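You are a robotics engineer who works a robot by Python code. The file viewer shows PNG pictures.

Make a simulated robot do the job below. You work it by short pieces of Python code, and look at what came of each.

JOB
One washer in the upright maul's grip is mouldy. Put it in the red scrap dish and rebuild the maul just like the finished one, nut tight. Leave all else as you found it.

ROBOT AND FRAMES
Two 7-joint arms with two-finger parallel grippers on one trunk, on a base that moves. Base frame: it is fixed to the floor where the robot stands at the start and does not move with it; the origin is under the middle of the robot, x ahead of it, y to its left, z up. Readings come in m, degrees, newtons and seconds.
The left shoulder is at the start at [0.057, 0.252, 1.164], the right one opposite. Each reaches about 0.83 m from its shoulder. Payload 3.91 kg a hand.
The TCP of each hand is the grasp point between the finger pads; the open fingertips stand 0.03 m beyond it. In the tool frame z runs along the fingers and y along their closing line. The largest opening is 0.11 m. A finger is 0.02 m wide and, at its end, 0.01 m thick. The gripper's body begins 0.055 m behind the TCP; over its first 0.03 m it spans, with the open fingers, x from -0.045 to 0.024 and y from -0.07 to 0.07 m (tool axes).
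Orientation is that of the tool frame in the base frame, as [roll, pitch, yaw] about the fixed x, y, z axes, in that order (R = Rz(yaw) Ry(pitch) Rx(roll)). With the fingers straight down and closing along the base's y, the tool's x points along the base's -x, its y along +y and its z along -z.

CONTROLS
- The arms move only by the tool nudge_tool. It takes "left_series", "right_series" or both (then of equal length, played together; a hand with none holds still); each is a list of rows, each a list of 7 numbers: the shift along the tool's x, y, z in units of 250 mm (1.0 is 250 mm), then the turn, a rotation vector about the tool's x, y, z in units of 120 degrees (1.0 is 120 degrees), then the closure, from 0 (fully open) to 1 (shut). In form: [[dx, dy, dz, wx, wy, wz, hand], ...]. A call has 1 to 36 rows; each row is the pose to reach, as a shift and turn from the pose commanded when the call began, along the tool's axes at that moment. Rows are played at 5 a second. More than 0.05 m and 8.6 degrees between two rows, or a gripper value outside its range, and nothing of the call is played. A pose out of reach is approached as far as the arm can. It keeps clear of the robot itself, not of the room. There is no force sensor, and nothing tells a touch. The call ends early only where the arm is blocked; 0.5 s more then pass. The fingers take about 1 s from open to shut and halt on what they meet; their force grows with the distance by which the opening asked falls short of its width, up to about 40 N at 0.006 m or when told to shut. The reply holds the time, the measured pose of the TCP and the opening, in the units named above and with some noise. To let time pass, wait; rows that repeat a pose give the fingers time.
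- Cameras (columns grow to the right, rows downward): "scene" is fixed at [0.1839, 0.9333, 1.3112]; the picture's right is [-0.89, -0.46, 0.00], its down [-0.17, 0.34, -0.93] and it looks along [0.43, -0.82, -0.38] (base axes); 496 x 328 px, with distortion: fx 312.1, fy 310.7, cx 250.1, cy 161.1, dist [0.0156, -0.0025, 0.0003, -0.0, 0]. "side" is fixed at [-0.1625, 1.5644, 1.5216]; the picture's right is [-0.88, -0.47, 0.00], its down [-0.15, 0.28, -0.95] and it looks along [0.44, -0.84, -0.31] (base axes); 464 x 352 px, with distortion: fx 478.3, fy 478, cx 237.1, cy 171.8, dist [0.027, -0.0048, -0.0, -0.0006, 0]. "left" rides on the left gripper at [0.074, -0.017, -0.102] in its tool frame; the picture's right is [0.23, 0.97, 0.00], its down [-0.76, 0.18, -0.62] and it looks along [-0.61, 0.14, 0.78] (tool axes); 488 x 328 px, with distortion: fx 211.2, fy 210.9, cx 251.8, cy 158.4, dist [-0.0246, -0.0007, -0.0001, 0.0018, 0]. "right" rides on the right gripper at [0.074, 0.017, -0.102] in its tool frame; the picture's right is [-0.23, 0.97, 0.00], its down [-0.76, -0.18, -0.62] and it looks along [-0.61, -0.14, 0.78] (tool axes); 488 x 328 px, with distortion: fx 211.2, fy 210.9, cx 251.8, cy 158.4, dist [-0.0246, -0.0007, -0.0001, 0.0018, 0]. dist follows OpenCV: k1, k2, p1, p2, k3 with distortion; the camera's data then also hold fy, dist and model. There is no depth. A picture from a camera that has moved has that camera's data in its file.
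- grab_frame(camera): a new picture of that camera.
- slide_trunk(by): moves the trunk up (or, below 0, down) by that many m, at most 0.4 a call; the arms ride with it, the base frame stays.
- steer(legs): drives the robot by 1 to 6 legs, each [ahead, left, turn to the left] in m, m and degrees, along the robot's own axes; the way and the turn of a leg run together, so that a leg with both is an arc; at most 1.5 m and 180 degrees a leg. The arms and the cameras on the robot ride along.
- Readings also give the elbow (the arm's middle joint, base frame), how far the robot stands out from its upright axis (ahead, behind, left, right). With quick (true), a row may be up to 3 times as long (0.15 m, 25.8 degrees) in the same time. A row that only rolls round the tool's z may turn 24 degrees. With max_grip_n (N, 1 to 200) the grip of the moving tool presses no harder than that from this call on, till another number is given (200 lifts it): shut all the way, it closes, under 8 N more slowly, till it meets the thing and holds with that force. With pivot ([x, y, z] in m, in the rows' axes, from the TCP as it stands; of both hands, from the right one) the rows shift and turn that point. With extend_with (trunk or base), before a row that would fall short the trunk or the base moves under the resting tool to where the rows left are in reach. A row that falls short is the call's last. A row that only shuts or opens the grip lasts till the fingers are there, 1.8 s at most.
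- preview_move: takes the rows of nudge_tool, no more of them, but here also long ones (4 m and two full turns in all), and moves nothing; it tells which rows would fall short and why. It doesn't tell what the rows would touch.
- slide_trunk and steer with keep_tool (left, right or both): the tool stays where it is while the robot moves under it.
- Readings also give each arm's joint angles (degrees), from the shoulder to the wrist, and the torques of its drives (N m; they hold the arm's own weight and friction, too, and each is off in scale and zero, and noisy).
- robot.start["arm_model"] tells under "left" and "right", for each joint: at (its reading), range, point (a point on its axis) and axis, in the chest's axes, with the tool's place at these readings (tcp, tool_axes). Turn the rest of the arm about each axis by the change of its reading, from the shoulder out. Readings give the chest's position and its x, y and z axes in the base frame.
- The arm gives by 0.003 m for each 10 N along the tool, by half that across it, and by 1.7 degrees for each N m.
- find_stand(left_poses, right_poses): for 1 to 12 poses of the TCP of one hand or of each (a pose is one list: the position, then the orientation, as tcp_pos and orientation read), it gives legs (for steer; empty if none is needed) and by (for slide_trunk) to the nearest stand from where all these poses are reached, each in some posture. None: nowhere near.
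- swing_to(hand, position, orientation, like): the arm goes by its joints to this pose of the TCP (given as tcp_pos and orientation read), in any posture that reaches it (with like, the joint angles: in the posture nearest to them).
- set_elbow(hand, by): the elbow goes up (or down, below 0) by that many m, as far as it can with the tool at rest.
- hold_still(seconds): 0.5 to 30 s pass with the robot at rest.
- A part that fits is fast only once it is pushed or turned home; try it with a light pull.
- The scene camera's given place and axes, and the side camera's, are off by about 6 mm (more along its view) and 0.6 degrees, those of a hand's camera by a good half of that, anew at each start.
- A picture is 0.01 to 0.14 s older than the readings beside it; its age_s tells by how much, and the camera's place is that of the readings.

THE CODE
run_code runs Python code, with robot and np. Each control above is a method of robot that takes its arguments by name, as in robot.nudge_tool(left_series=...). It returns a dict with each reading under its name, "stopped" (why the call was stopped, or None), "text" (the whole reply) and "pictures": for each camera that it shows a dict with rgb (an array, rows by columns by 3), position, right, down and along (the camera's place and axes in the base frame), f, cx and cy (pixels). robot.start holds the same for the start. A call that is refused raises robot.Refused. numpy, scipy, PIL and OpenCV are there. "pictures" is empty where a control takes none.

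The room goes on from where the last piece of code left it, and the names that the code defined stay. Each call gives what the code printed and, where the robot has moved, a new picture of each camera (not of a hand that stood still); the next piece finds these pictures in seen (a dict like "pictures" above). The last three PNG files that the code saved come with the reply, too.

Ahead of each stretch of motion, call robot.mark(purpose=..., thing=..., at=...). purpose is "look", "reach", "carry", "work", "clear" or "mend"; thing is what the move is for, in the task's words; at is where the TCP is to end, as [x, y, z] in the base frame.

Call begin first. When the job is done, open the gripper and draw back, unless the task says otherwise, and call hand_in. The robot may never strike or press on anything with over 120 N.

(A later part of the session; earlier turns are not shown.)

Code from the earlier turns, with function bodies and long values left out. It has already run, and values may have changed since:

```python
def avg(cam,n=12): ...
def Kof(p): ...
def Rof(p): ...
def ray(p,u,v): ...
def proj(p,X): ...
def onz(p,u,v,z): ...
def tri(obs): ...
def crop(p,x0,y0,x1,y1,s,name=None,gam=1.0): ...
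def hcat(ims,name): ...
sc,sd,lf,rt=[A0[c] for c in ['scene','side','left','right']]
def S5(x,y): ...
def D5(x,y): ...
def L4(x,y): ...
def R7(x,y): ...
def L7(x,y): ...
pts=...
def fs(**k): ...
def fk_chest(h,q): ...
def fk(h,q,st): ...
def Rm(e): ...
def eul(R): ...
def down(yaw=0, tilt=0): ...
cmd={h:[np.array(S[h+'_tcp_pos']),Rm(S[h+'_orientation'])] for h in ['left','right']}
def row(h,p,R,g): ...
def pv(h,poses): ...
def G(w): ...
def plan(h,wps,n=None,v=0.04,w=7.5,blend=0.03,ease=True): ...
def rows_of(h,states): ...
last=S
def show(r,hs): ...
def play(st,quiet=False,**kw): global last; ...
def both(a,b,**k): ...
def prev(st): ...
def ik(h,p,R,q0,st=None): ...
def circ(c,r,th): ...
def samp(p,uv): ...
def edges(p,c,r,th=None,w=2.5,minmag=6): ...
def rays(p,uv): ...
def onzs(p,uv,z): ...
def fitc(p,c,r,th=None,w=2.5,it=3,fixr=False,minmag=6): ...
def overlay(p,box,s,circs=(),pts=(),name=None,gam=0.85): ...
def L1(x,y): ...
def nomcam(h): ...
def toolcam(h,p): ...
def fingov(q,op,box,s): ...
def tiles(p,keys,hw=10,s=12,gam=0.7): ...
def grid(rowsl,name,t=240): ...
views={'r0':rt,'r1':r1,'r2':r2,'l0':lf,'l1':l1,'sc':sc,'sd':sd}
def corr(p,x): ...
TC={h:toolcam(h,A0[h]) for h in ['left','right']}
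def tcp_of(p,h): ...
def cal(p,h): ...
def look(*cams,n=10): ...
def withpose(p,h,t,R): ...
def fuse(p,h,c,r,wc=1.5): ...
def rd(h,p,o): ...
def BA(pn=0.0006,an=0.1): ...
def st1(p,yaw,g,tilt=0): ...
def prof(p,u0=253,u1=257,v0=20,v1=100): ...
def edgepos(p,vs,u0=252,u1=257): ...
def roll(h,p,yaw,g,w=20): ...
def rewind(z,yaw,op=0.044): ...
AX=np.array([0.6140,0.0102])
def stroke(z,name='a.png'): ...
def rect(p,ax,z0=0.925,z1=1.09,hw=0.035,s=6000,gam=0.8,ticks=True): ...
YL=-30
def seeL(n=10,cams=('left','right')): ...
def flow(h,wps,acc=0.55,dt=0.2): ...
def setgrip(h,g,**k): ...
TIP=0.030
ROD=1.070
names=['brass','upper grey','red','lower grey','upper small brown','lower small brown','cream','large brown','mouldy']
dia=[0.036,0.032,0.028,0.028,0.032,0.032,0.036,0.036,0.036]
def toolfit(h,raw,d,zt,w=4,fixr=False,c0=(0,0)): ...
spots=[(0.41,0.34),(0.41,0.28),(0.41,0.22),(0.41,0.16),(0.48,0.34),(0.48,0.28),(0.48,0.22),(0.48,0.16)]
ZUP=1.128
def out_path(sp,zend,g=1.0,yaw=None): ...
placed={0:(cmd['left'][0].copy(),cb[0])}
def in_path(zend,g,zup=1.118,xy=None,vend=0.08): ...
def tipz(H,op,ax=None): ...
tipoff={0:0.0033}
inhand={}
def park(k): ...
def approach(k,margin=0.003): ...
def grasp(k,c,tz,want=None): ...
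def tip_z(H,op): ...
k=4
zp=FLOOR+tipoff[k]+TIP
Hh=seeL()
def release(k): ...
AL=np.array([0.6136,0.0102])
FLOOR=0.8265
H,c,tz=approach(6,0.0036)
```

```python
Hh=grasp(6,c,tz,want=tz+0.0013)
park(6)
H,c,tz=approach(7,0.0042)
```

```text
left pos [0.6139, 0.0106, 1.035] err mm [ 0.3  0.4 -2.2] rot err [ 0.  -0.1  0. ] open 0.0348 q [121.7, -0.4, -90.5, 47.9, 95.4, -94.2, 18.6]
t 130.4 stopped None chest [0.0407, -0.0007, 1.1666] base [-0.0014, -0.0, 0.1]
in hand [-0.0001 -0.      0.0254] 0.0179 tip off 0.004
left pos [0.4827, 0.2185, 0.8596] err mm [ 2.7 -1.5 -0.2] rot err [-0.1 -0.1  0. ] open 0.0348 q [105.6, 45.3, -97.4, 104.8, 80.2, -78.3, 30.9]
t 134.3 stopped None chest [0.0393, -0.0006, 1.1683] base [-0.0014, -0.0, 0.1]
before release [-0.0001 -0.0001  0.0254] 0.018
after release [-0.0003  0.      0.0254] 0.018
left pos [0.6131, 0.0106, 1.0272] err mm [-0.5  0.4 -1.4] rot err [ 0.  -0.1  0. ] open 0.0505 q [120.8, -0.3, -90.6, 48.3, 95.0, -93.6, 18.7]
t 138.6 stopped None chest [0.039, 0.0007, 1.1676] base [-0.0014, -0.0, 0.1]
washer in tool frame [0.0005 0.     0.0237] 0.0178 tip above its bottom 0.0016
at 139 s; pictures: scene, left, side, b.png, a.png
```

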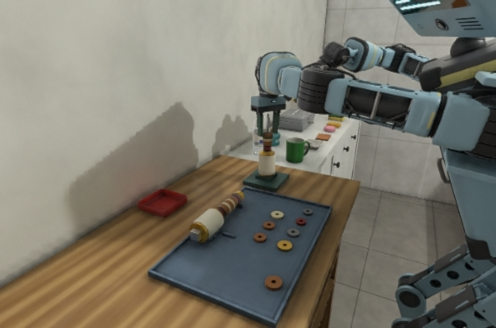

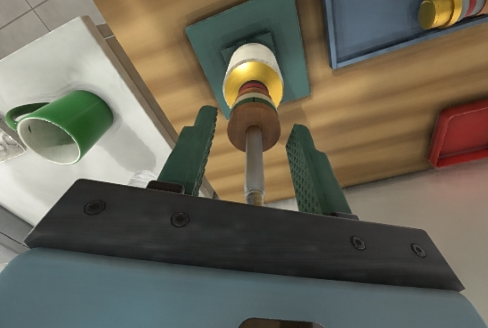

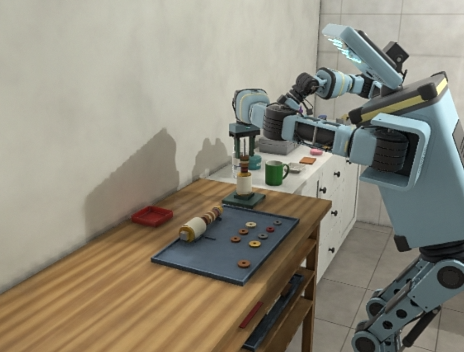

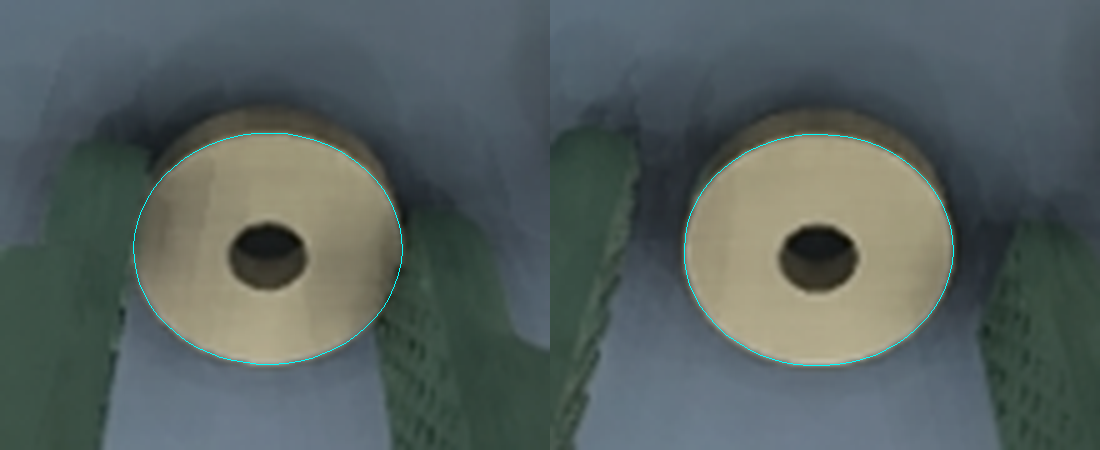

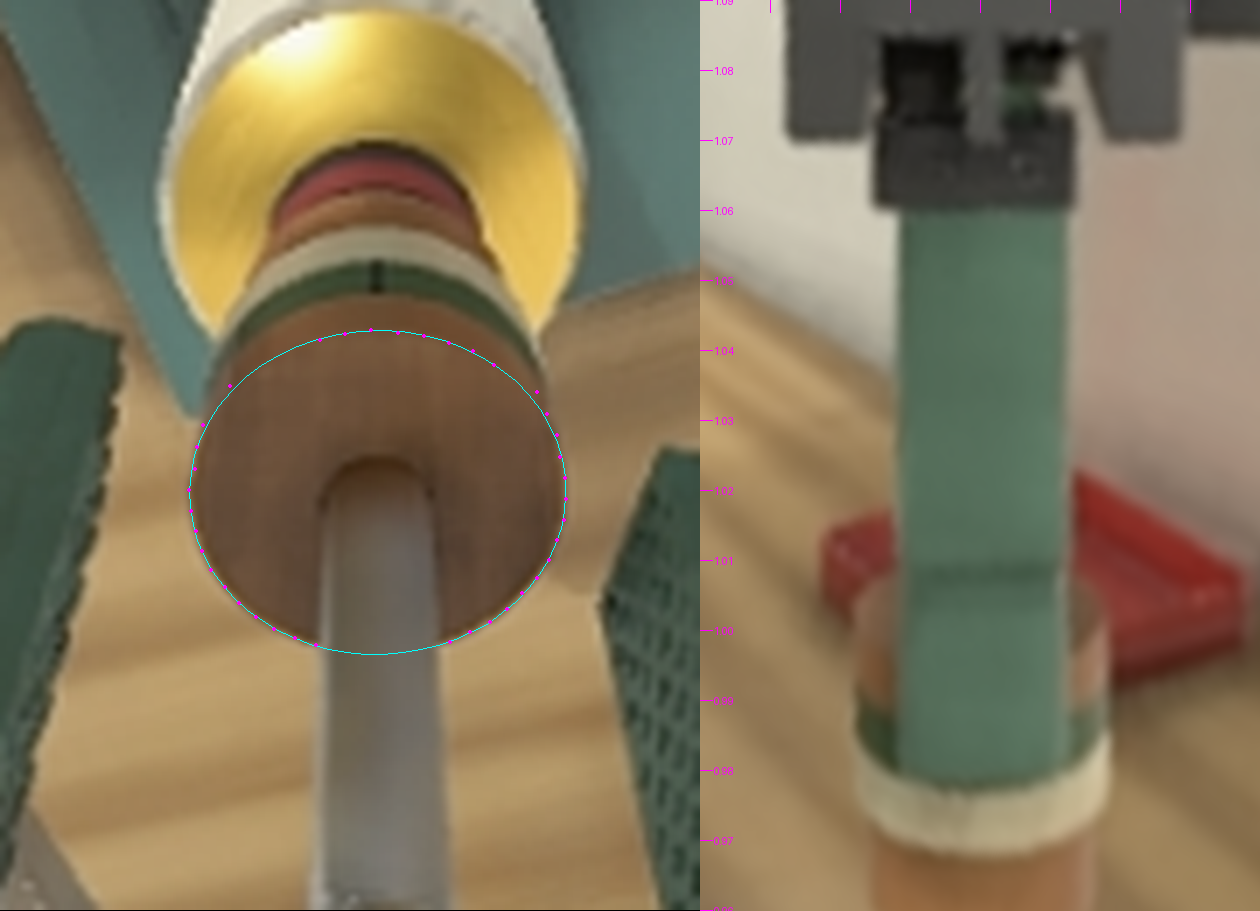

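```python
Hh=grasp(7,c,0.9970)
park(7)
H,c,tz=approach(8,0.0042)
```

```text
left pos [0.6134, 0.0107, 1.0272] err mm [-0.2  0.5 -1.4] rot err [-0.1 -0.1  0. ] open 0.0348 q [120.8, -0.3, -90.6, 48.1, 95.0, -93.7, 18.6]
t 140.5 stopped None chest [0.039, 0.0007, 1.1676] base [-0.0014, -0.0, 0.1]
in hand [-0.0002 -0.      0.0248] 0.0179 tip off 0.0028
left pos [0.4805, 0.1603, 0.8587] err mm [ 0.5  0.3 -0.5] rot err [ 0.  -0.1  0. ] open 0.0345 q [106.6, 36.7, -98.5, 103.0, 80.5, -78.7, 37.7]
t 144.3 stopped None chest [0.0391, 0.0007, 1.1674] base [-0.0014, -0.0, 0.1]
before release [-0.0002  0.      0.0248] 0.018
after release [0.0004 0.0001 0.0248] 0.0179
left pos [0.6146, 0.0101, 1.021] err mm [ 1.  -0.1  0.3] rot err [ 0.  -0.1  0. ] open 0.0507 q [120.4, -0.3, -91.0, 48.3, 94.9, -93.1, 18.6]
t 148.7 stopped None chest [0.0393, 0.0007, 1.1671] base [-0.0014, -0.0, 0.1]
washer in tool frame [ 0.0004 -0.0003  0.0257] 0.0179 tip above its bottom 0.0036
at 149 s; pictures: scene, left, side, b.png, a.png
```

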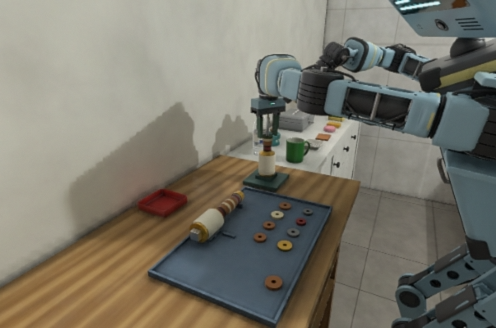

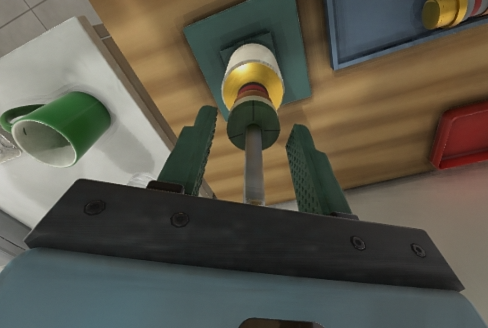

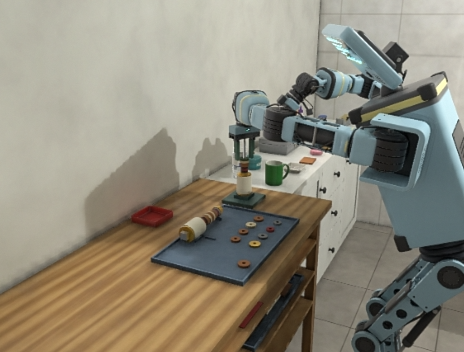

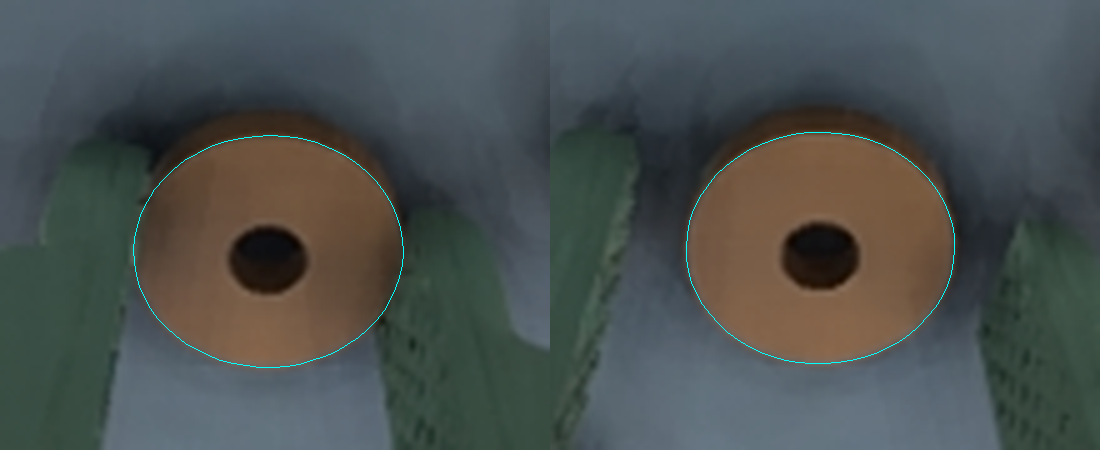

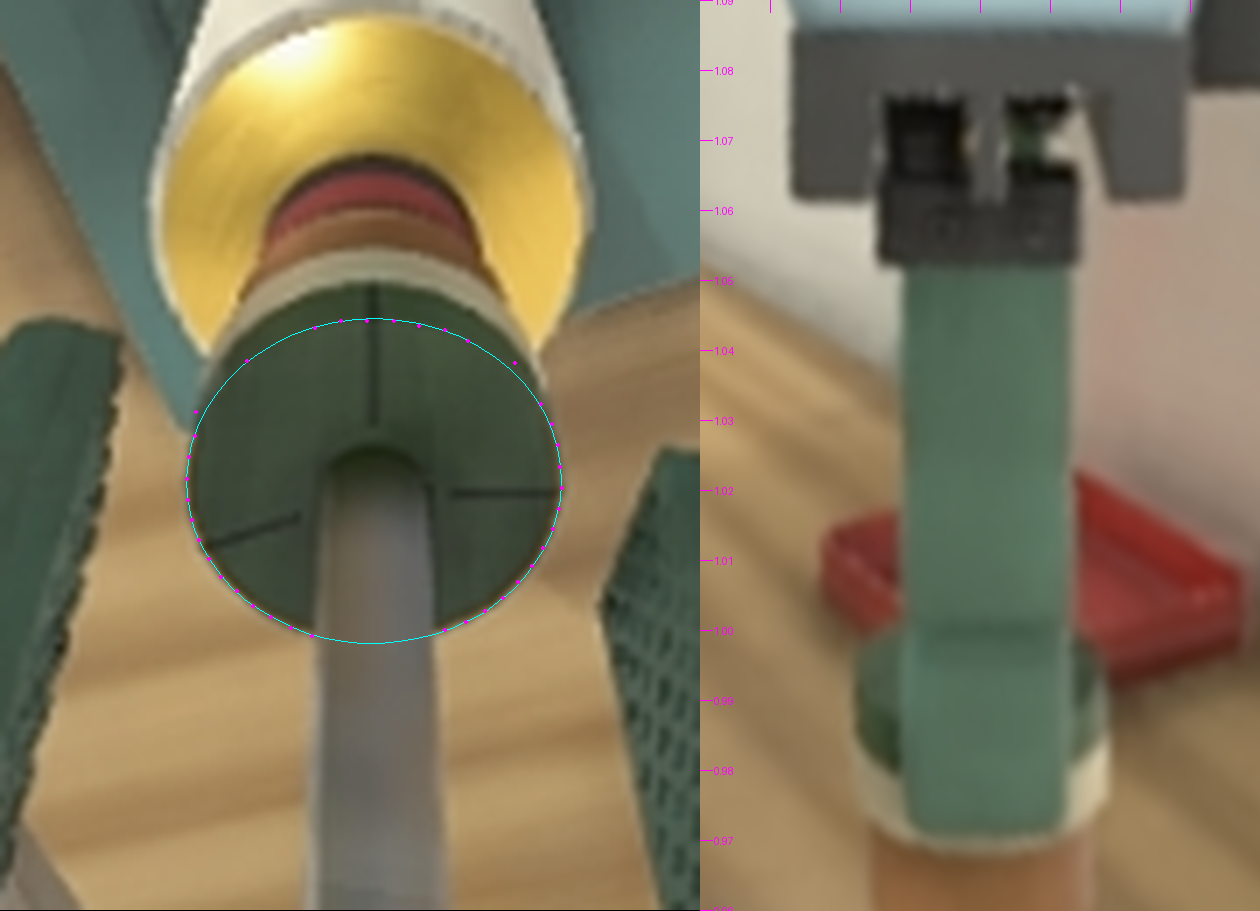

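```python
scc=cal(sc,'scene');sdc=cal(sd,'side');l0c=cal(views['l0'],'left');r0c=cal(views['r0'],'right')
mp={id(sc):scc,id(sd):sdc,id(lf):l0c,id(rt):r0c}
DC=[]
for k_ in ['dish near-left','dish near-right','dish far-left','dish far-right']:
    X,e=tri([(mp[id(p)],u,v) for p,u,v in pts[k_]]); DC.append(X); print(k_,X.round(4),e)
print(np.mean(DC,0))
print('fin nut end',tri([(mp[id(p)],u,v) for p,u,v in pts['fin nut end']]))
print('fin butt',tri([(scc,130+326/5-.5,90+728/5-.5),(sdc,130+266/5-.5,110+630/5-.5)]))
for tilt in [32,35,38]:
    R=down(8,tilt); wc=np.array([0.808,0.315,0.826+0.018*np.sin(np.radians(tilt))+0.004*np.cos(np.radians(tilt))+0.002]); p=wc-R[:,2]*0.0295
    print(tilt,p.round(4),'cam',(p+R@TC['left']['position']).round(3),ik('left',p,R,last['left_joint angles'])); pv('left',[(np.array([*AL,1.13]),down(YL)),(p+[0,0,0.06],R),(p,R)])
```

```text
dish near-left [0.7636 0.3712 0.8407] [0.0038, 0.0025, 0.0075, 0.002]
dish near-right [0.7676 0.2658 0.8373] [0.0067, 0.0069, 0.0082, 0.0065]
dish far-left [0.8661 0.3771 0.8473] [0.0009, 0.0016, 0.0025]
dish far-right [0.8719 0.2685 0.8433] [0.0014, 0.0002, 0.0014]
[0.81729619 0.32064379 0.84213569]
fin nut end (array([0.61595272, 0.2041847 , 0.85257527]), [0.0019, 0.0019])
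fin butt (array([0.61294849, 0.43500004, 0.8523125 ]), [0.0015, 0.0015])
32 [0.7925 0.3128 0.8659] cam [0.679 0.28  0.913] (array([102.8,   9.2, -90.1,  10.7,  82.8, -46.1,  13. ]), np.float64(6.98))
left hand would fall short: row 3 (row 3: the arm is stretched; short by 0.037 m and 0.0 degrees; the last pose is in reach with the trunk moved by -0.05 m; with extend_with the robot looks for a place from which the rows are in reach)
35 [0.7912 0.3126 0.8658] cam [0.676 0.279 0.907] (array([103. ,  11.2, -96.1,  15. ,  85.1, -42.9,  17.1]), np.float64(0.01))
every row is in reach
38 [0.79   0.3125 0.8655] cam [0.672 0.279 0.9  ] (array([103.4,  17.7, -97.8,  28.9,  76.3, -40.3,  29.7]), np.float64(0.0))
every row is in reach
at 149 s; pictures: scene, side
```

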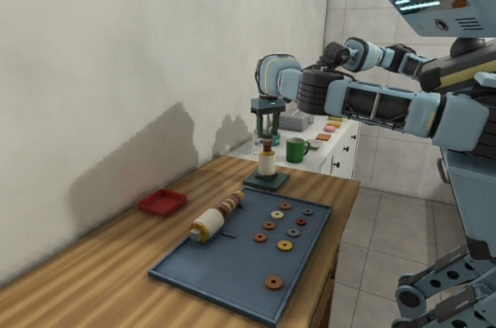

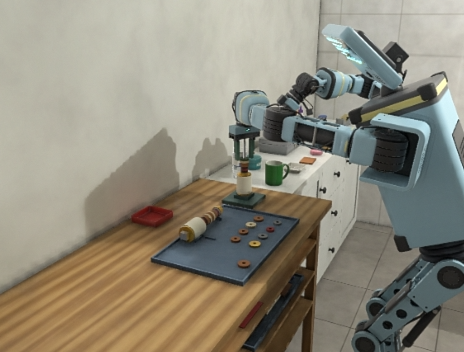

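```python
Hh=grasp(8,c,tz)
TD=37; Rd=down(6,TD); wc=np.array([0.806,0.317,0.8255+0.018*np.sin(np.radians(TD))+0.004*np.cos(np.radians(TD))+0.001]); pd=wc-Rd[:,2]*0.0295
p0=cmd['left'][0]
wps=[([*p0[:2],ZUP+0.004],YL,0,1.0,0.08,0.018),([0.635,0.11,1.12],-20,5,1.0,0.2,0.05),(pd+[-0.01,0,0.09],6,TD,1.0,0.2,0.05),(pd+[0,0,0.02],6,TD,1.0,0.10,0)]
st={'left':flow('left',wps)}; print(st['left'].round(3))
r=prev(st)
if 'every row' in r['text']:
    robot.mark(purpose='carry',thing='mouldy washer to the red scrap dish',at=list(pd))
    play(st)
    Hh=seeL(cams=('left','right','scene','side'))
    crop(Hh['l'],100,30,400,220,4,'a.png',0.8)
    hcat([crop(Hh['scene'],125,150,255,250,6,None,0.8),crop(Hh['side'],120,160,230,260,6,None,0.8)],'b.png')
```

```text
left pos [0.6147, 0.0101, 1.0212] err mm [ 1.1 -0.1  0.5] rot err [ 0.  -0.1  0. ] open 0.0344 q [120.4, -0.3, -91.0, 48.2, 94.9, -93.1, 18.5]
t 150.6 stopped None chest [0.0391, 0.0007, 1.1671] base [-0.0014, -0.0, 0.1]
in hand [0.0005 0.0003 0.0259] 0.0181 tip off 0.0041
[[ 6.1400e-01  1.0000e-02  1.0300e+00 -3.0000e+01  0.0000e+00  1.0000e+00]
 [ 6.1400e-01  1.0000e-02  1.0460e+00 -3.0000e+01  0.0000e+00  1.0000e+00]
 [ 6.1400e-01  1.0000e-02  1.0610e+00 -3.0000e+01  0.0000e+00  1.0000e+00]
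 [ 6.1400e-01  1.0000e-02  1.0770e+00 -3.0000e+01  0.0000e+00  1.0000e+00]
 [ 6.1400e-01  1.0000e-02  1.0920e+00 -3.0000e+01  0.0000e+00  1.0000e+00]
 [ 6.1400e-01  1.0000e-02  1.1080e+00 -3.0000e+01  0.0000e+00  1.0000e+00]
 [ 6.1400e-01  1.3000e-02  1.1250e+00 -2.9716e+01  1.4200e-01  1.0000e+00]
 [ 6.2100e-01  4.5000e-02  1.1280e+00 -2.6547e+01  1.7270e+00  1.0000e+00]
 [ 6.3000e-01  8.2000e-02  1.1220e+00 -2.2767e+01  3.7680e+00  1.0000e+00]
 [ 6.4300e-01  1.1600e-01  1.1100e+00 -1.9020e+01  6.7150e+00  1.0000e+00]
 [ 6.6000e-01  1.4500e-01  1.0910e+00 -1.5507e+01  1.0530e+01  1.0000e+00]
 [ 6.7800e-01  1.7200e-01  1.0700e+00 -1.2152e+01  1.4660e+01  1.0000e+00]
 [ 6.9700e-01  1.9800e-01  1.0490e+00 -8.7970e+00  1.8789e+01  1.0000e+00]
 [ 7.1500e-01  2.2500e-01  1.0270e+00 -5.4410e+00  2.2918e+01  1.0000e+00]
 [ 7.3400e-01  2.5100e-01  1.0060e+00 -2.0860e+00  2.7048e+01  1.0000e+00]
 [ 7.5200e-01  2.7800e-01  9.8400e-01  1.2690e+00  3.1177e+01  1.0000e+00]
 [ 7.6800e-01  3.0000e-01  9.6100e-01  4.0530e+00  3.4603e+01  1.0000e+00]
 [ 7.7800e-01  3.1100e-01  9.3600e-01  5.4750e+00  3.6354e+01  1.0000e+00]
 [ 7.8400e-01  3.1500e-01  9.1400e-01  5.9600e+00  3.6951e+01  1.0000e+00]
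 [ 7.8700e-01  3.1500e-01  8.9400e-01  6.0000e+00  3.7000e+01  1.0000e+00]
 [ 7.8800e-01  3.1500e-01  8.8400e-01  6.0000e+00  3.7000e+01  1.0000e+00]]
every row is in reach
left pos [0.7883, 0.3171, 0.8822] err mm [-0.   2.  -1.9] rot err [ 0.4 -0.3  0. ] open 0.0344 q [103.5, 20.7, -91.3, 33.3, 72.0, -44.1, 27.1]
t 155.3 stopped None chest [0.0388, 0.0008, 1.1678] base [-0.0014, -0.0, 0.1]
at 155 s; pictures: scene, left, side, a.png, b.png
```

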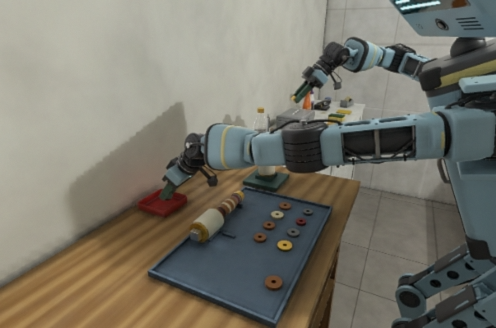

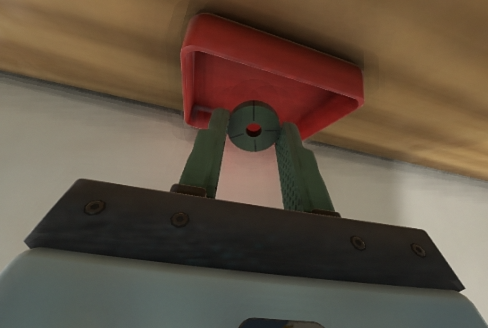

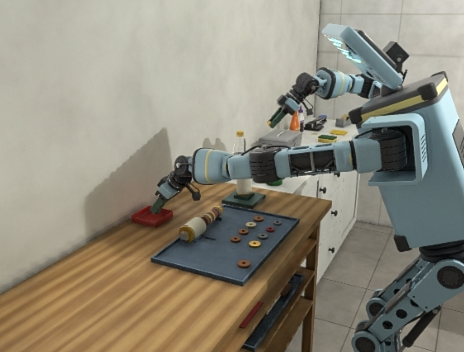

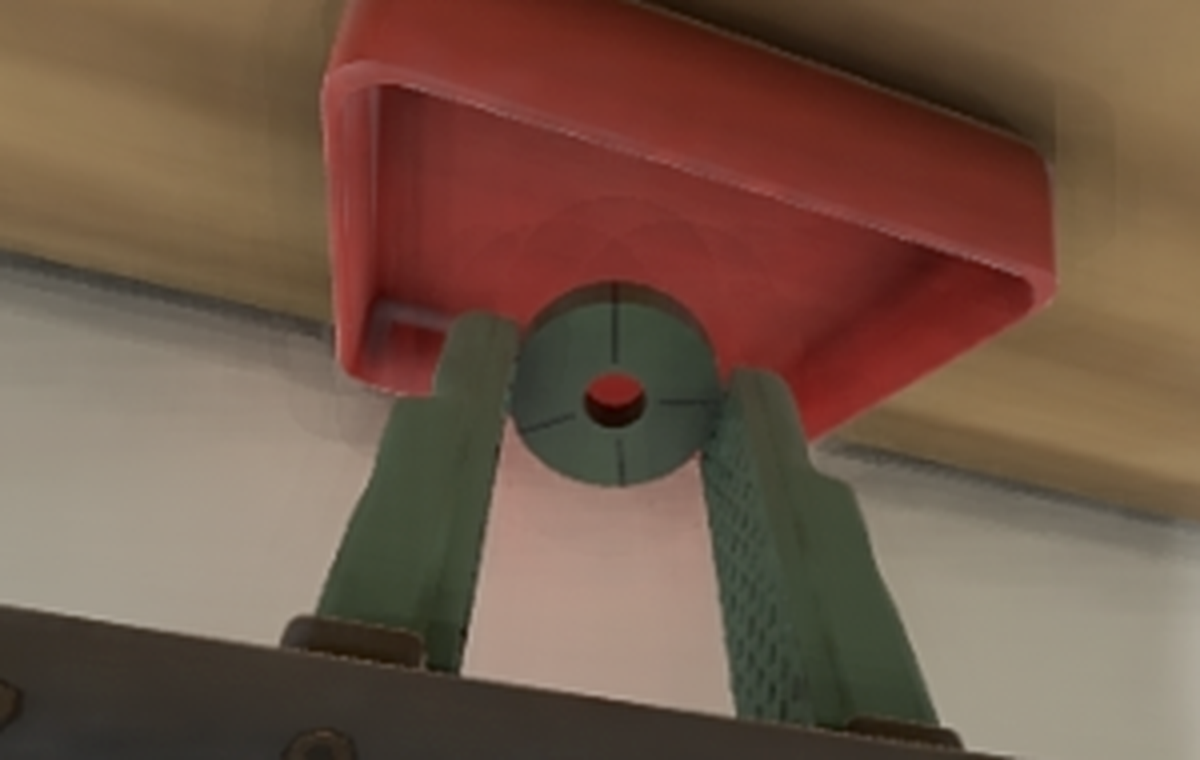

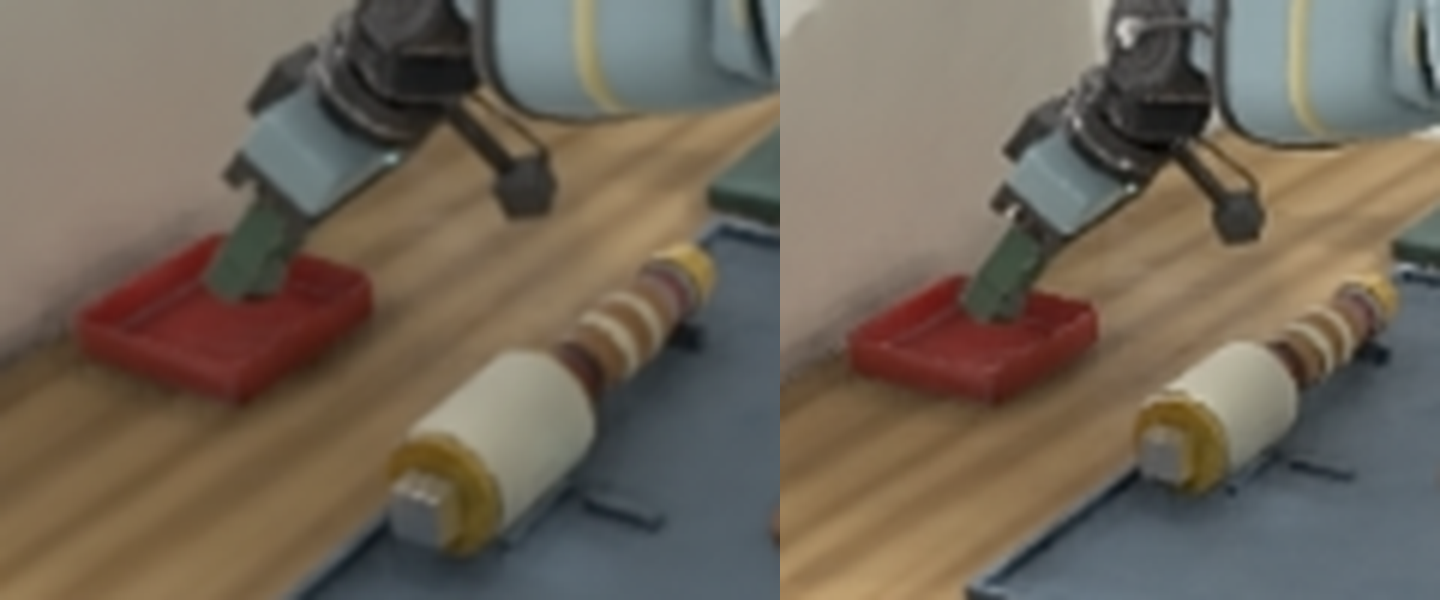

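```python
play({'left':flow('left',[(pd+[0,0,0.002],6,TD,1.0,0.06,0)])}); print(last['left_joint torques'])
robot.mark(purpose='clear',thing='mouldy washer',at=list(pd+[-0.02,0,0.08]))
setgrip('left',G(0.05))
Hd=seeL(cams=('left',))
names.append('spare'); SP=np.array([0.3832,0.4684])
zs=FLOOR+0.003+TIP
wps=[(pd+[-0.02,0,0.10],6,TD-3,G(0.05),0.15,0.05),([0.60,0.39,0.99],-12,12,G(0.05),0.23,0.06),([*SP,zs+0.07],YL,0,G(0.05),0.23,0.05),([*SP,zs],YL,0,G(0.05),0.09,0)]
st={'left':flow('left',wps)}; print(st['left'][:,:5].round(3).tolist())
r=prev(st)
if 'every row' in r['text']:
    robot.mark(purpose='reach',thing='spare washer',at=[*SP,zs])
    play(st)
    H=seeL(cams=('left','scene','side'))
    T,(c,rr,uv,e)=toolfit('left',H['lraw'],0.036,0.0245); print(c,rr,e)
    hcat([crop(Hd['l'],180,40,380,190,4,None,0.8),overlay(T,(200,80,310,170),6,[(c,rr)])],'a.png')
    hcat([crop(H['scene'],130,175,200,225,9,None,0.8),crop(H['side'],120,190,190,240,9,None,0.8)],'b.png')
```

```text
left pos [0.7889, 0.3166, 0.8662] err mm [0.6 1.5 0.1] rot err [ 0.3 -0.2 -0. ] open 0.0344 q [101.7, 18.7, -90.2, 29.1, 72.5, -42.2, 24.7]
t 156.9 stopped None chest [0.039, 0.0007, 1.1678] base [-0.0014, -0.0, 0.1]
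[22.58, 1.11, 3.82, 0.77, -0.08, 0.62, -0.04]
left pos [0.789, 0.3165, 0.8662] err mm [0.7 1.4 0.1] rot err [ 0.3 -0.2 -0. ] open 0.0505 q [101.7, 18.6, -90.1, 29.0, 72.5, -42.2, 24.6]
t 157.5 stopped None chest [0.0389, 0.0007, 1.1678] base [-0.0014, -0.0, 0.1]
[[0.786, 0.315, 0.876, 6.0, 36.703], [0.781, 0.315, 0.902, 6.0, 35.905], [0.774, 0.316, 0.93, 5.868, 34.886], [0.755, 0.322, 0.957, 4.428, 32.357], [0.721, 0.336, 0.971, 0.926, 27.798], [0.681, 0.354, 0.977, -3.3, 22.634], [0.642, 0.371, 0.983, -7.514, 17.517], [0.602, 0.388, 0.984, -11.525, 13.173], [0.561, 0.404, 0.979, -15.192, 9.941], [0.521, 0.418, 0.968, -18.524, 7.651], [0.482, 0.433, 0.957, -21.822, 5.452], [0.442, 0.447, 0.946, -25.121, 3.253], [0.406, 0.46, 0.932, -28.107, 1.262], [0.388, 0.467, 0.908, -29.595, 0.27], [0.383, 0.468, 0.887, -29.978, 0.014], [0.383, 0.468, 0.869, -30.0, 0.0], [0.383, 0.468, 0.86, -30.0, 0.0]]
every row is in reach
left pos [0.3828, 0.4682, 0.8587] err mm [-0.4 -0.2 -0.8] rot err [0.2 0.1 0.1] open 0.0505 q [100.6, 85.3, -95.8, 112.5, 81.1, -72.6, -1.2]
t 161.3 stopped None chest [0.0387, -0.0008, 1.1713] base [-0.0014, -0.0, 0.1]
[-0.00128508  0.00096192  0.0245    ] 0.018854920972562927 0.17220838425841684
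at 161 s; pictures: scene, left, side, a.png, b.png
```

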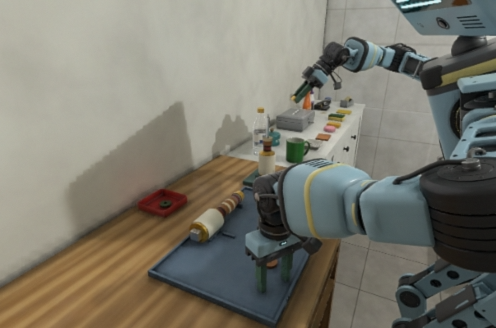

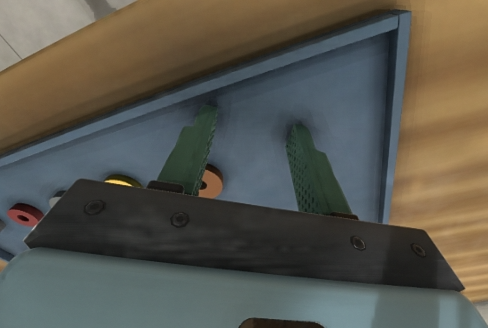

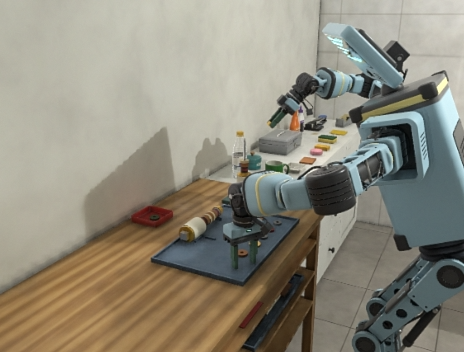

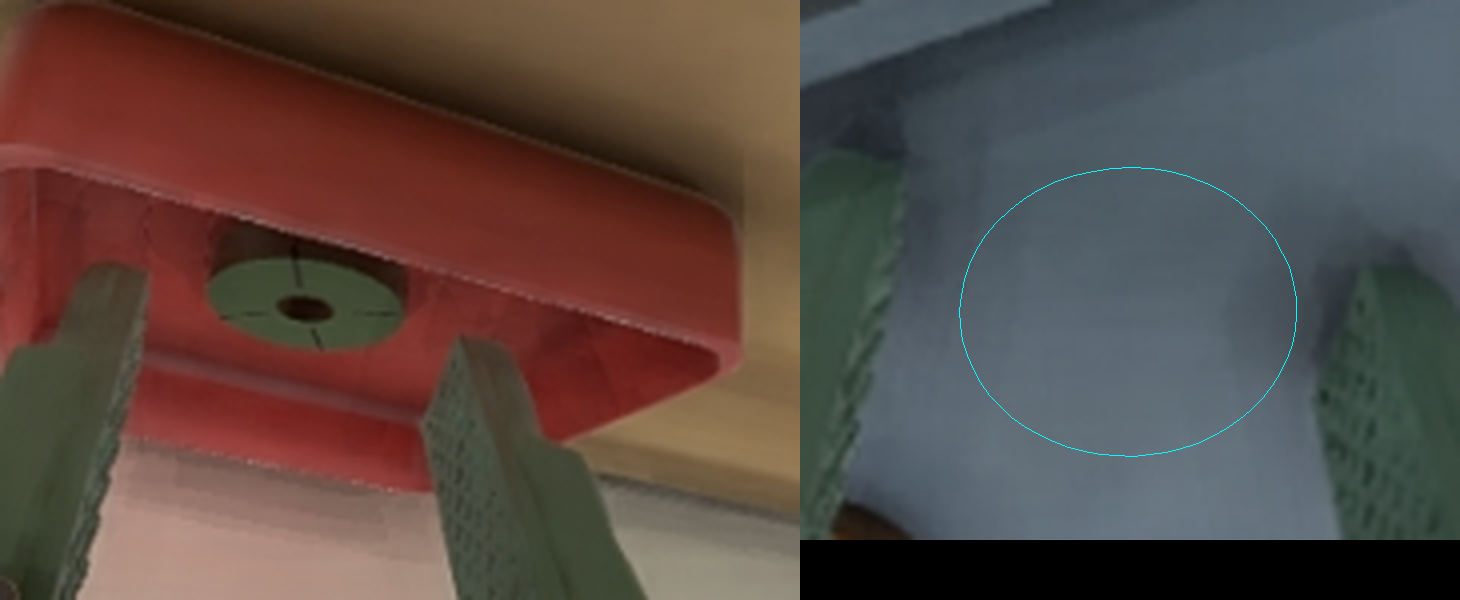

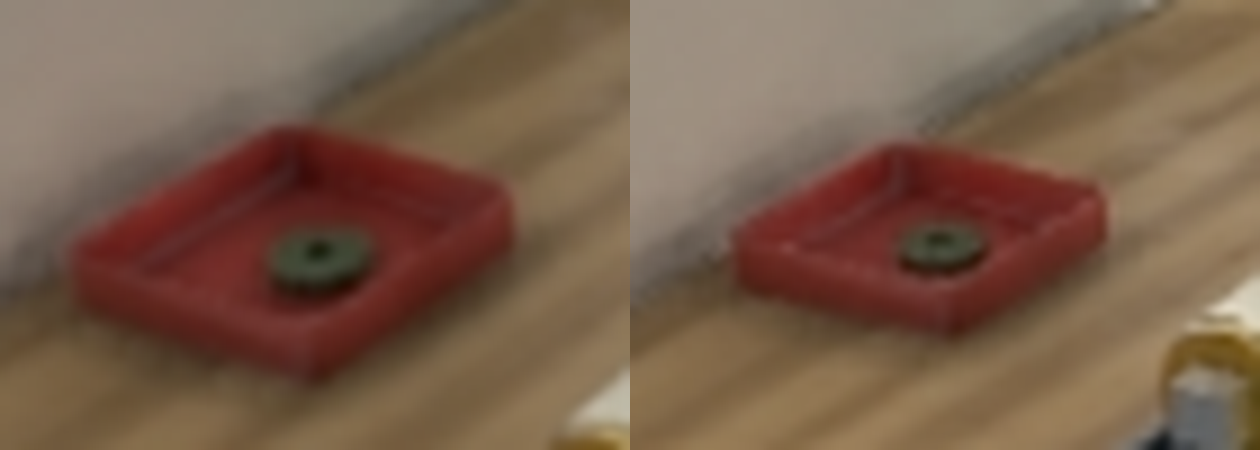

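```python
print(last['text'])
hcat([crop(H['scene'],225,200,325,320,7,None,0.8),crop(Hh['scene'],225,200,325,320,7,None,0.8)],'a.png')
hcat([crop(H['side'],205,205,305,295,7,None,0.8),crop(Hh['side'],205,205,305,295,7,None,0.8)],'b.png')
ims=overlay(H['l'],(0,120,260,240),5,[([*s,0.834],d/2) for s,d in zip(spots[:4],dia)],name='c.png')
print(onz(H['l'],205,183,0.834))
```

```text
t: 161.3
left_tcp_pos: [0.3828, 0.4682, 0.8587]
left_orientation: [179.9, -0.2, 150.1]
left_opening: 0.0505
left_joint angles: [100.6, 85.3, -95.8, 112.5, 81.1, -72.6, -1.2]
left_joint torques: [8.42, 4.2, 7.23, 1.6, -0.03, 0.02, -0.05]
left_elbow: [0.113, 0.5817, 1.1466]
right_tcp_pos: [0.5712, -0.1708, 1.1109]
right_orientation: [179.8, 42.0, -142.2]
right_opening: 0.0288
right_joint angles: [131.1, 51.0, -95.9, 108.6, -93.6, 54.2, -155.7]
right_joint torques: [22.7, 0.05, 11.86, -2.69, -0.16, -0.35, -0.23]
right_elbow: [0.279, -0.4924, 1.227]
left joints allow a turn about the tool's z of: [170.0, -170.0]
trunk travel left (down, up): [-0.421, 0.094]
robot x, y, heading: [-0.0014, -0.0, 0.1]
stands out: [0.607, 0.281, 0.646, 0.561]
chest position: [0.0387, -0.0008, 1.1713]
chest axes: [[0.9114, 0.0, -0.4115], [0.0, 1.0, 0.0], [0.4115, 0.0, 0.9114]]
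[0.41835071 0.41661252 0.834     ]
at 161 s; pictures: a.png, b.png, c.png
```

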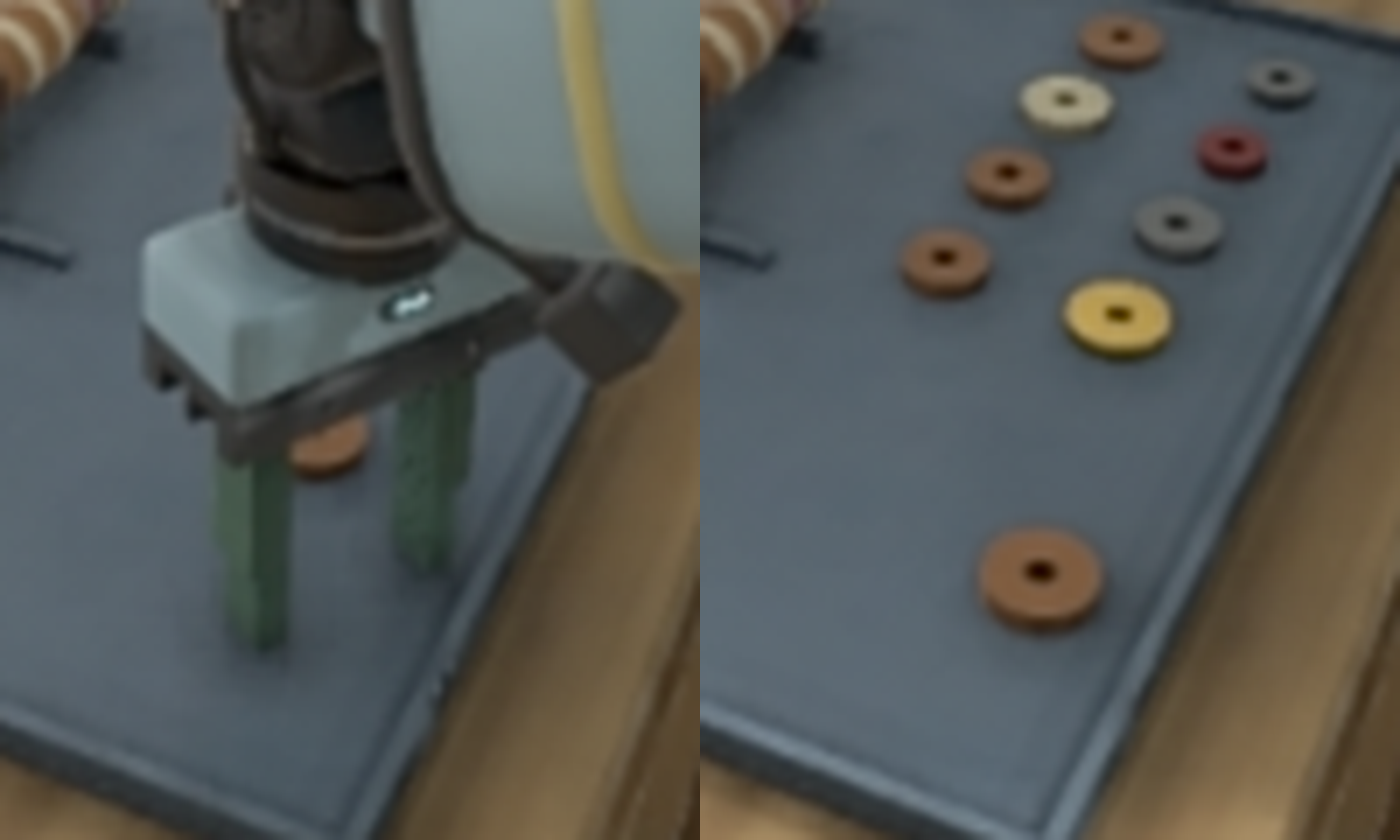

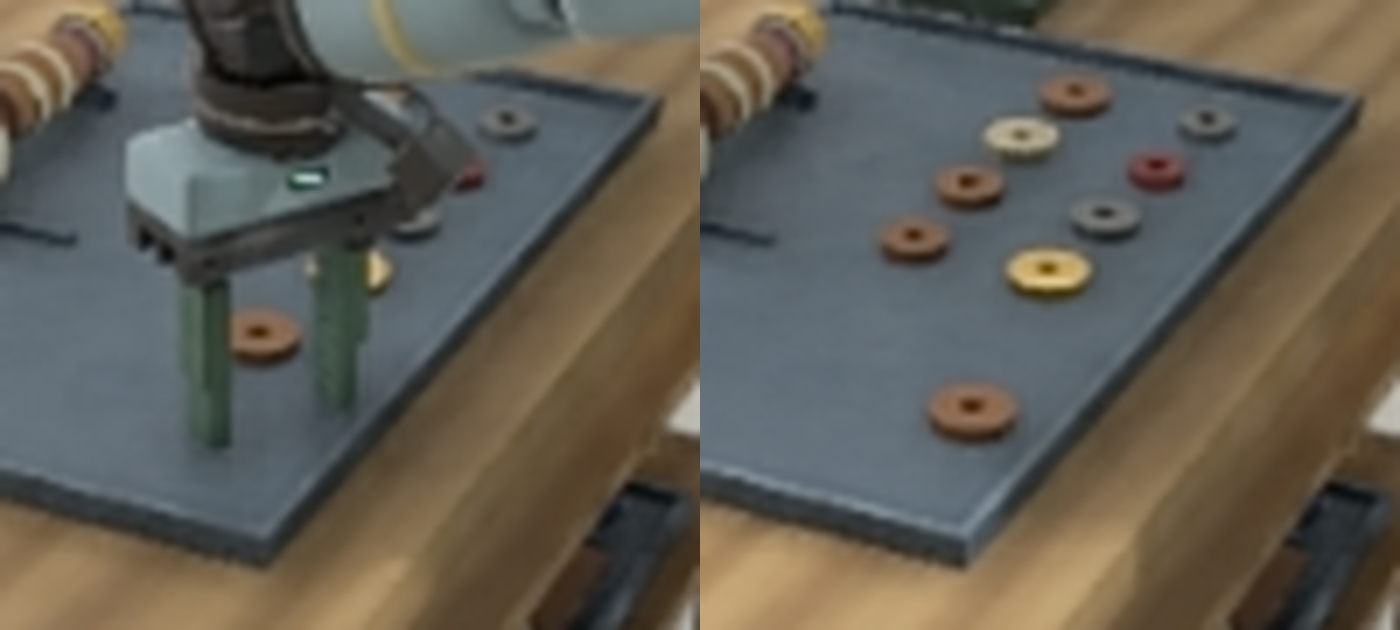

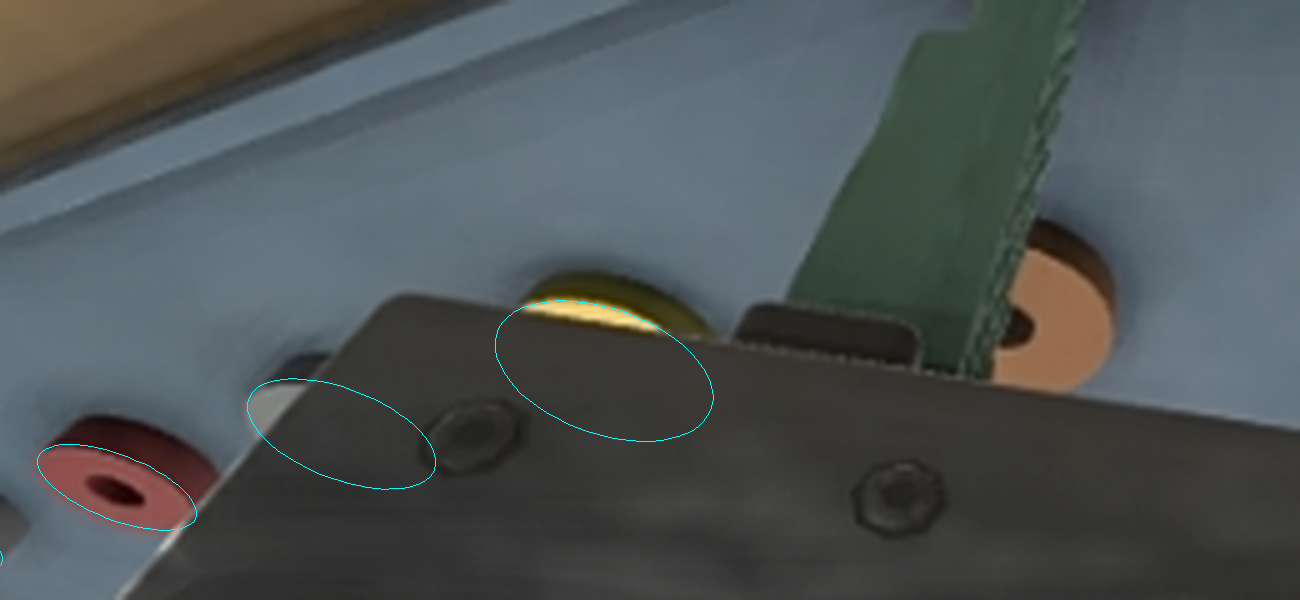

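```python
X,e=tri([(H['side'],205+259/7-.5,205+331/7-.5),(H['l'],1003/5-.5,120+325/5-.5)]); print(X,e,onz(H['side'],205+259/7-.5,205+331/7-.5,0.834),onz(Hh['side'],205+272/7-.5,205+405/7-.5,0.834),onz(H['l'],1003/5-.5,120+325/5-.5,0.834))
SP=onz(H['l'],1003/5-.5,120+325/5-.5,0.834)[:2]
robot.mark(purpose='mend',thing='spare washer',at=[*SP,zs])
p0=cmd['left'][0]
play({'left':flow('left',[([*p0[:2],zs+0.028],YL,0,G(0.054),0.08,0.012),([*SP,zs+0.02],YL,0,G(0.054),0.1,0)])})
def trayfit(k_d,ztop,c0,name='a.png'):
    H=seeL(cams=('left',)); c,rr,uv,e=fitc(H['l'],[*c0,ztop],k_d/2,w=5,it=4); ch,rh,_,eh=fitc(H['l'],c,0.0052)
    overlay(H['l'],(195,60,315,170),7,[(c,rr),(ch,rh)],uv,name)
    t,R=tcp_of(H['lraw'],'left'); print('washer',c.round(4),round(rr,4),round(e,2),'hole',ch.round(4),round(rh,4),'rel tool',(R.T@(ch-t)).round(4)); return H,ch,t
H,c,t=trayfit(0.036,0.834,SP)
```

```text
[0.42003383 0.41093696 0.8321068 ] [0.0003, 0.0003] [0.41803078 0.41443198 0.834     ] [0.38427714 0.46865205 0.834     ] [0.41876842 0.41200119 0.834     ]
left pos [0.419, 0.4106, 0.8781] err mm [ 0.2 -1.4 -1.4] rot err [0.2 0.1 0.2] open 0.0536 q [101.5, 76.1, -91.9, 112.4, 81.4, -78.1, 7.5]
t 163.0 stopped None chest [0.0387, -0.0008, 1.1713] base [-0.0014, -0.0, 0.1]
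washer [0.4175 0.412  0.834 ] 0.0181 0.07 hole [0.4176 0.412  0.834 ] 0.0053 rel tool [0.0018 0.0002 0.0448]
at 163 s; pictures: scene, left, side, a.png
```

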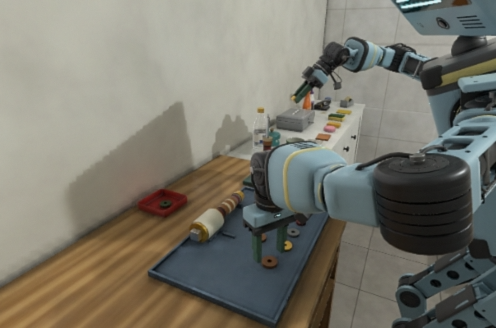

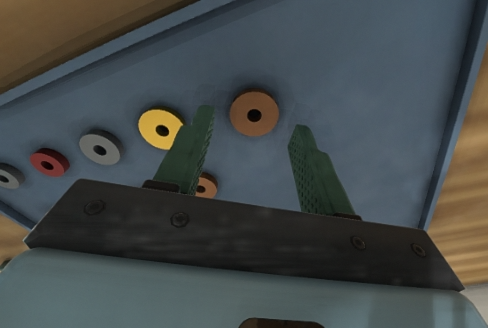

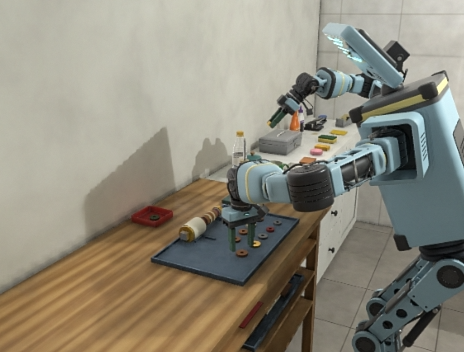

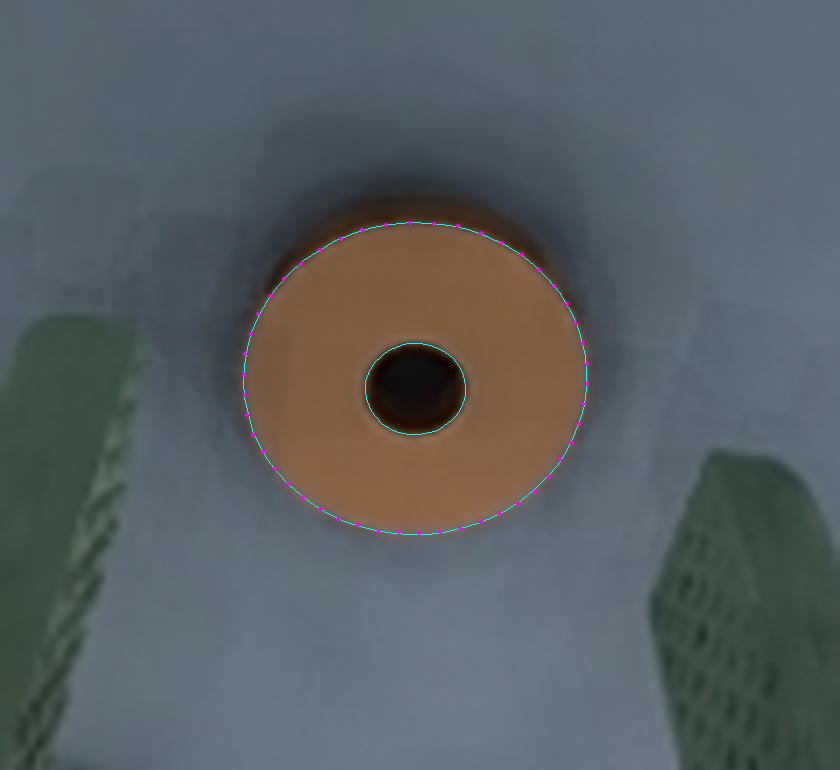

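```python
dia.append(0.036); thick=[0.0071]+[0.0079]*9
def pick_down(k,c,t):
    p=cmd['left'][0].copy(); p[:2]+=(c-t)[:2]; p[2]=zs
    play({'left':flow('left',[(p,YL,0,G(dia[k]+0.012),0.05,0)])},quiet=True)
    setgrip('left',1.0,max_grip_n=15)
    Hh=seeL(cams=('left',)); t,R=tcp_of(Hh['lraw'],'left'); zt=t[2]-(FLOOR+thick[k])
    T,(c,rr,uv,e)=toolfit('left',Hh['lraw'],dia[k],zt,w=3); inhand[k]=(c,rr); print('in hand',c.round(4),round(rr,4))
    assert abs(last['left_opening']-(dia[k]-0.0014))<0.0012
def to_rod(k):
    c=inhand[k][0]; R=down(YL); zh=ROD+0.009+thick[k]+c[2]; xy=AL-(R@c)[:2]
    p0=cmd['left'][0]; d=p0[:2]-AL; d/=np.linalg.norm(d)
    wps=[([*p0[:2],p0[2]+0.06],YL,0,1.0,0.14,0.04),([*(AL+d*0.11),zh+0.018],YL,0,1.0,0.22,0.05),([*xy,zh+0.016],YL,0,1.0,0.13,0.014),([*xy,zh],YL,0,1.0,0.05,0)]
    robot.mark(purpose='carry',thing=names[k]+' washer onto the rod',at=[*xy,zh])
    play({'left':flow('left',wps)})
robot.mark(purpose='reach',thing='spare washer',at=[*c[:2],zs])
pick_down(9,c,t)
to_rod(9)
H=seeL()
hcat([crop(H['l'],205,10,305,160,6,None,0.8),rect(H['r'],AX,z0=0.96,z1=1.11,hw=0.04,s=7000)[0]],'a.png')
```

```text
left pos [0.4164, 0.4119, 0.8587] err mm [-0.9 -1.2 -0.8] rot err [0.3 0.2 0.2] open 0.0341 q [99.3, 75.7, -92.7, 111.6, 79.8, -75.7, 7.5]
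t 165.8 stopped None chest [0.0387, -0.0008, 1.1713] base [-0.0014, -0.0, 0.1]
in hand [-0.0001 -0.0001  0.0245] 0.018
left pos [0.6145, 0.0106, 1.1102] err mm [ 0.9  0.3 -1.2] rot err [-0.2  0.   0.2] open 0.0341 q [125.6, -3.8, -84.1, 39.9, 93.6, -102.0, 14.9]
t 169.7 stopped None chest [0.0377, -0.0002, 1.1732] base [-0.0014, -0.0, 0.1]
at 170 s; pictures: scene, left, side, a.png
```

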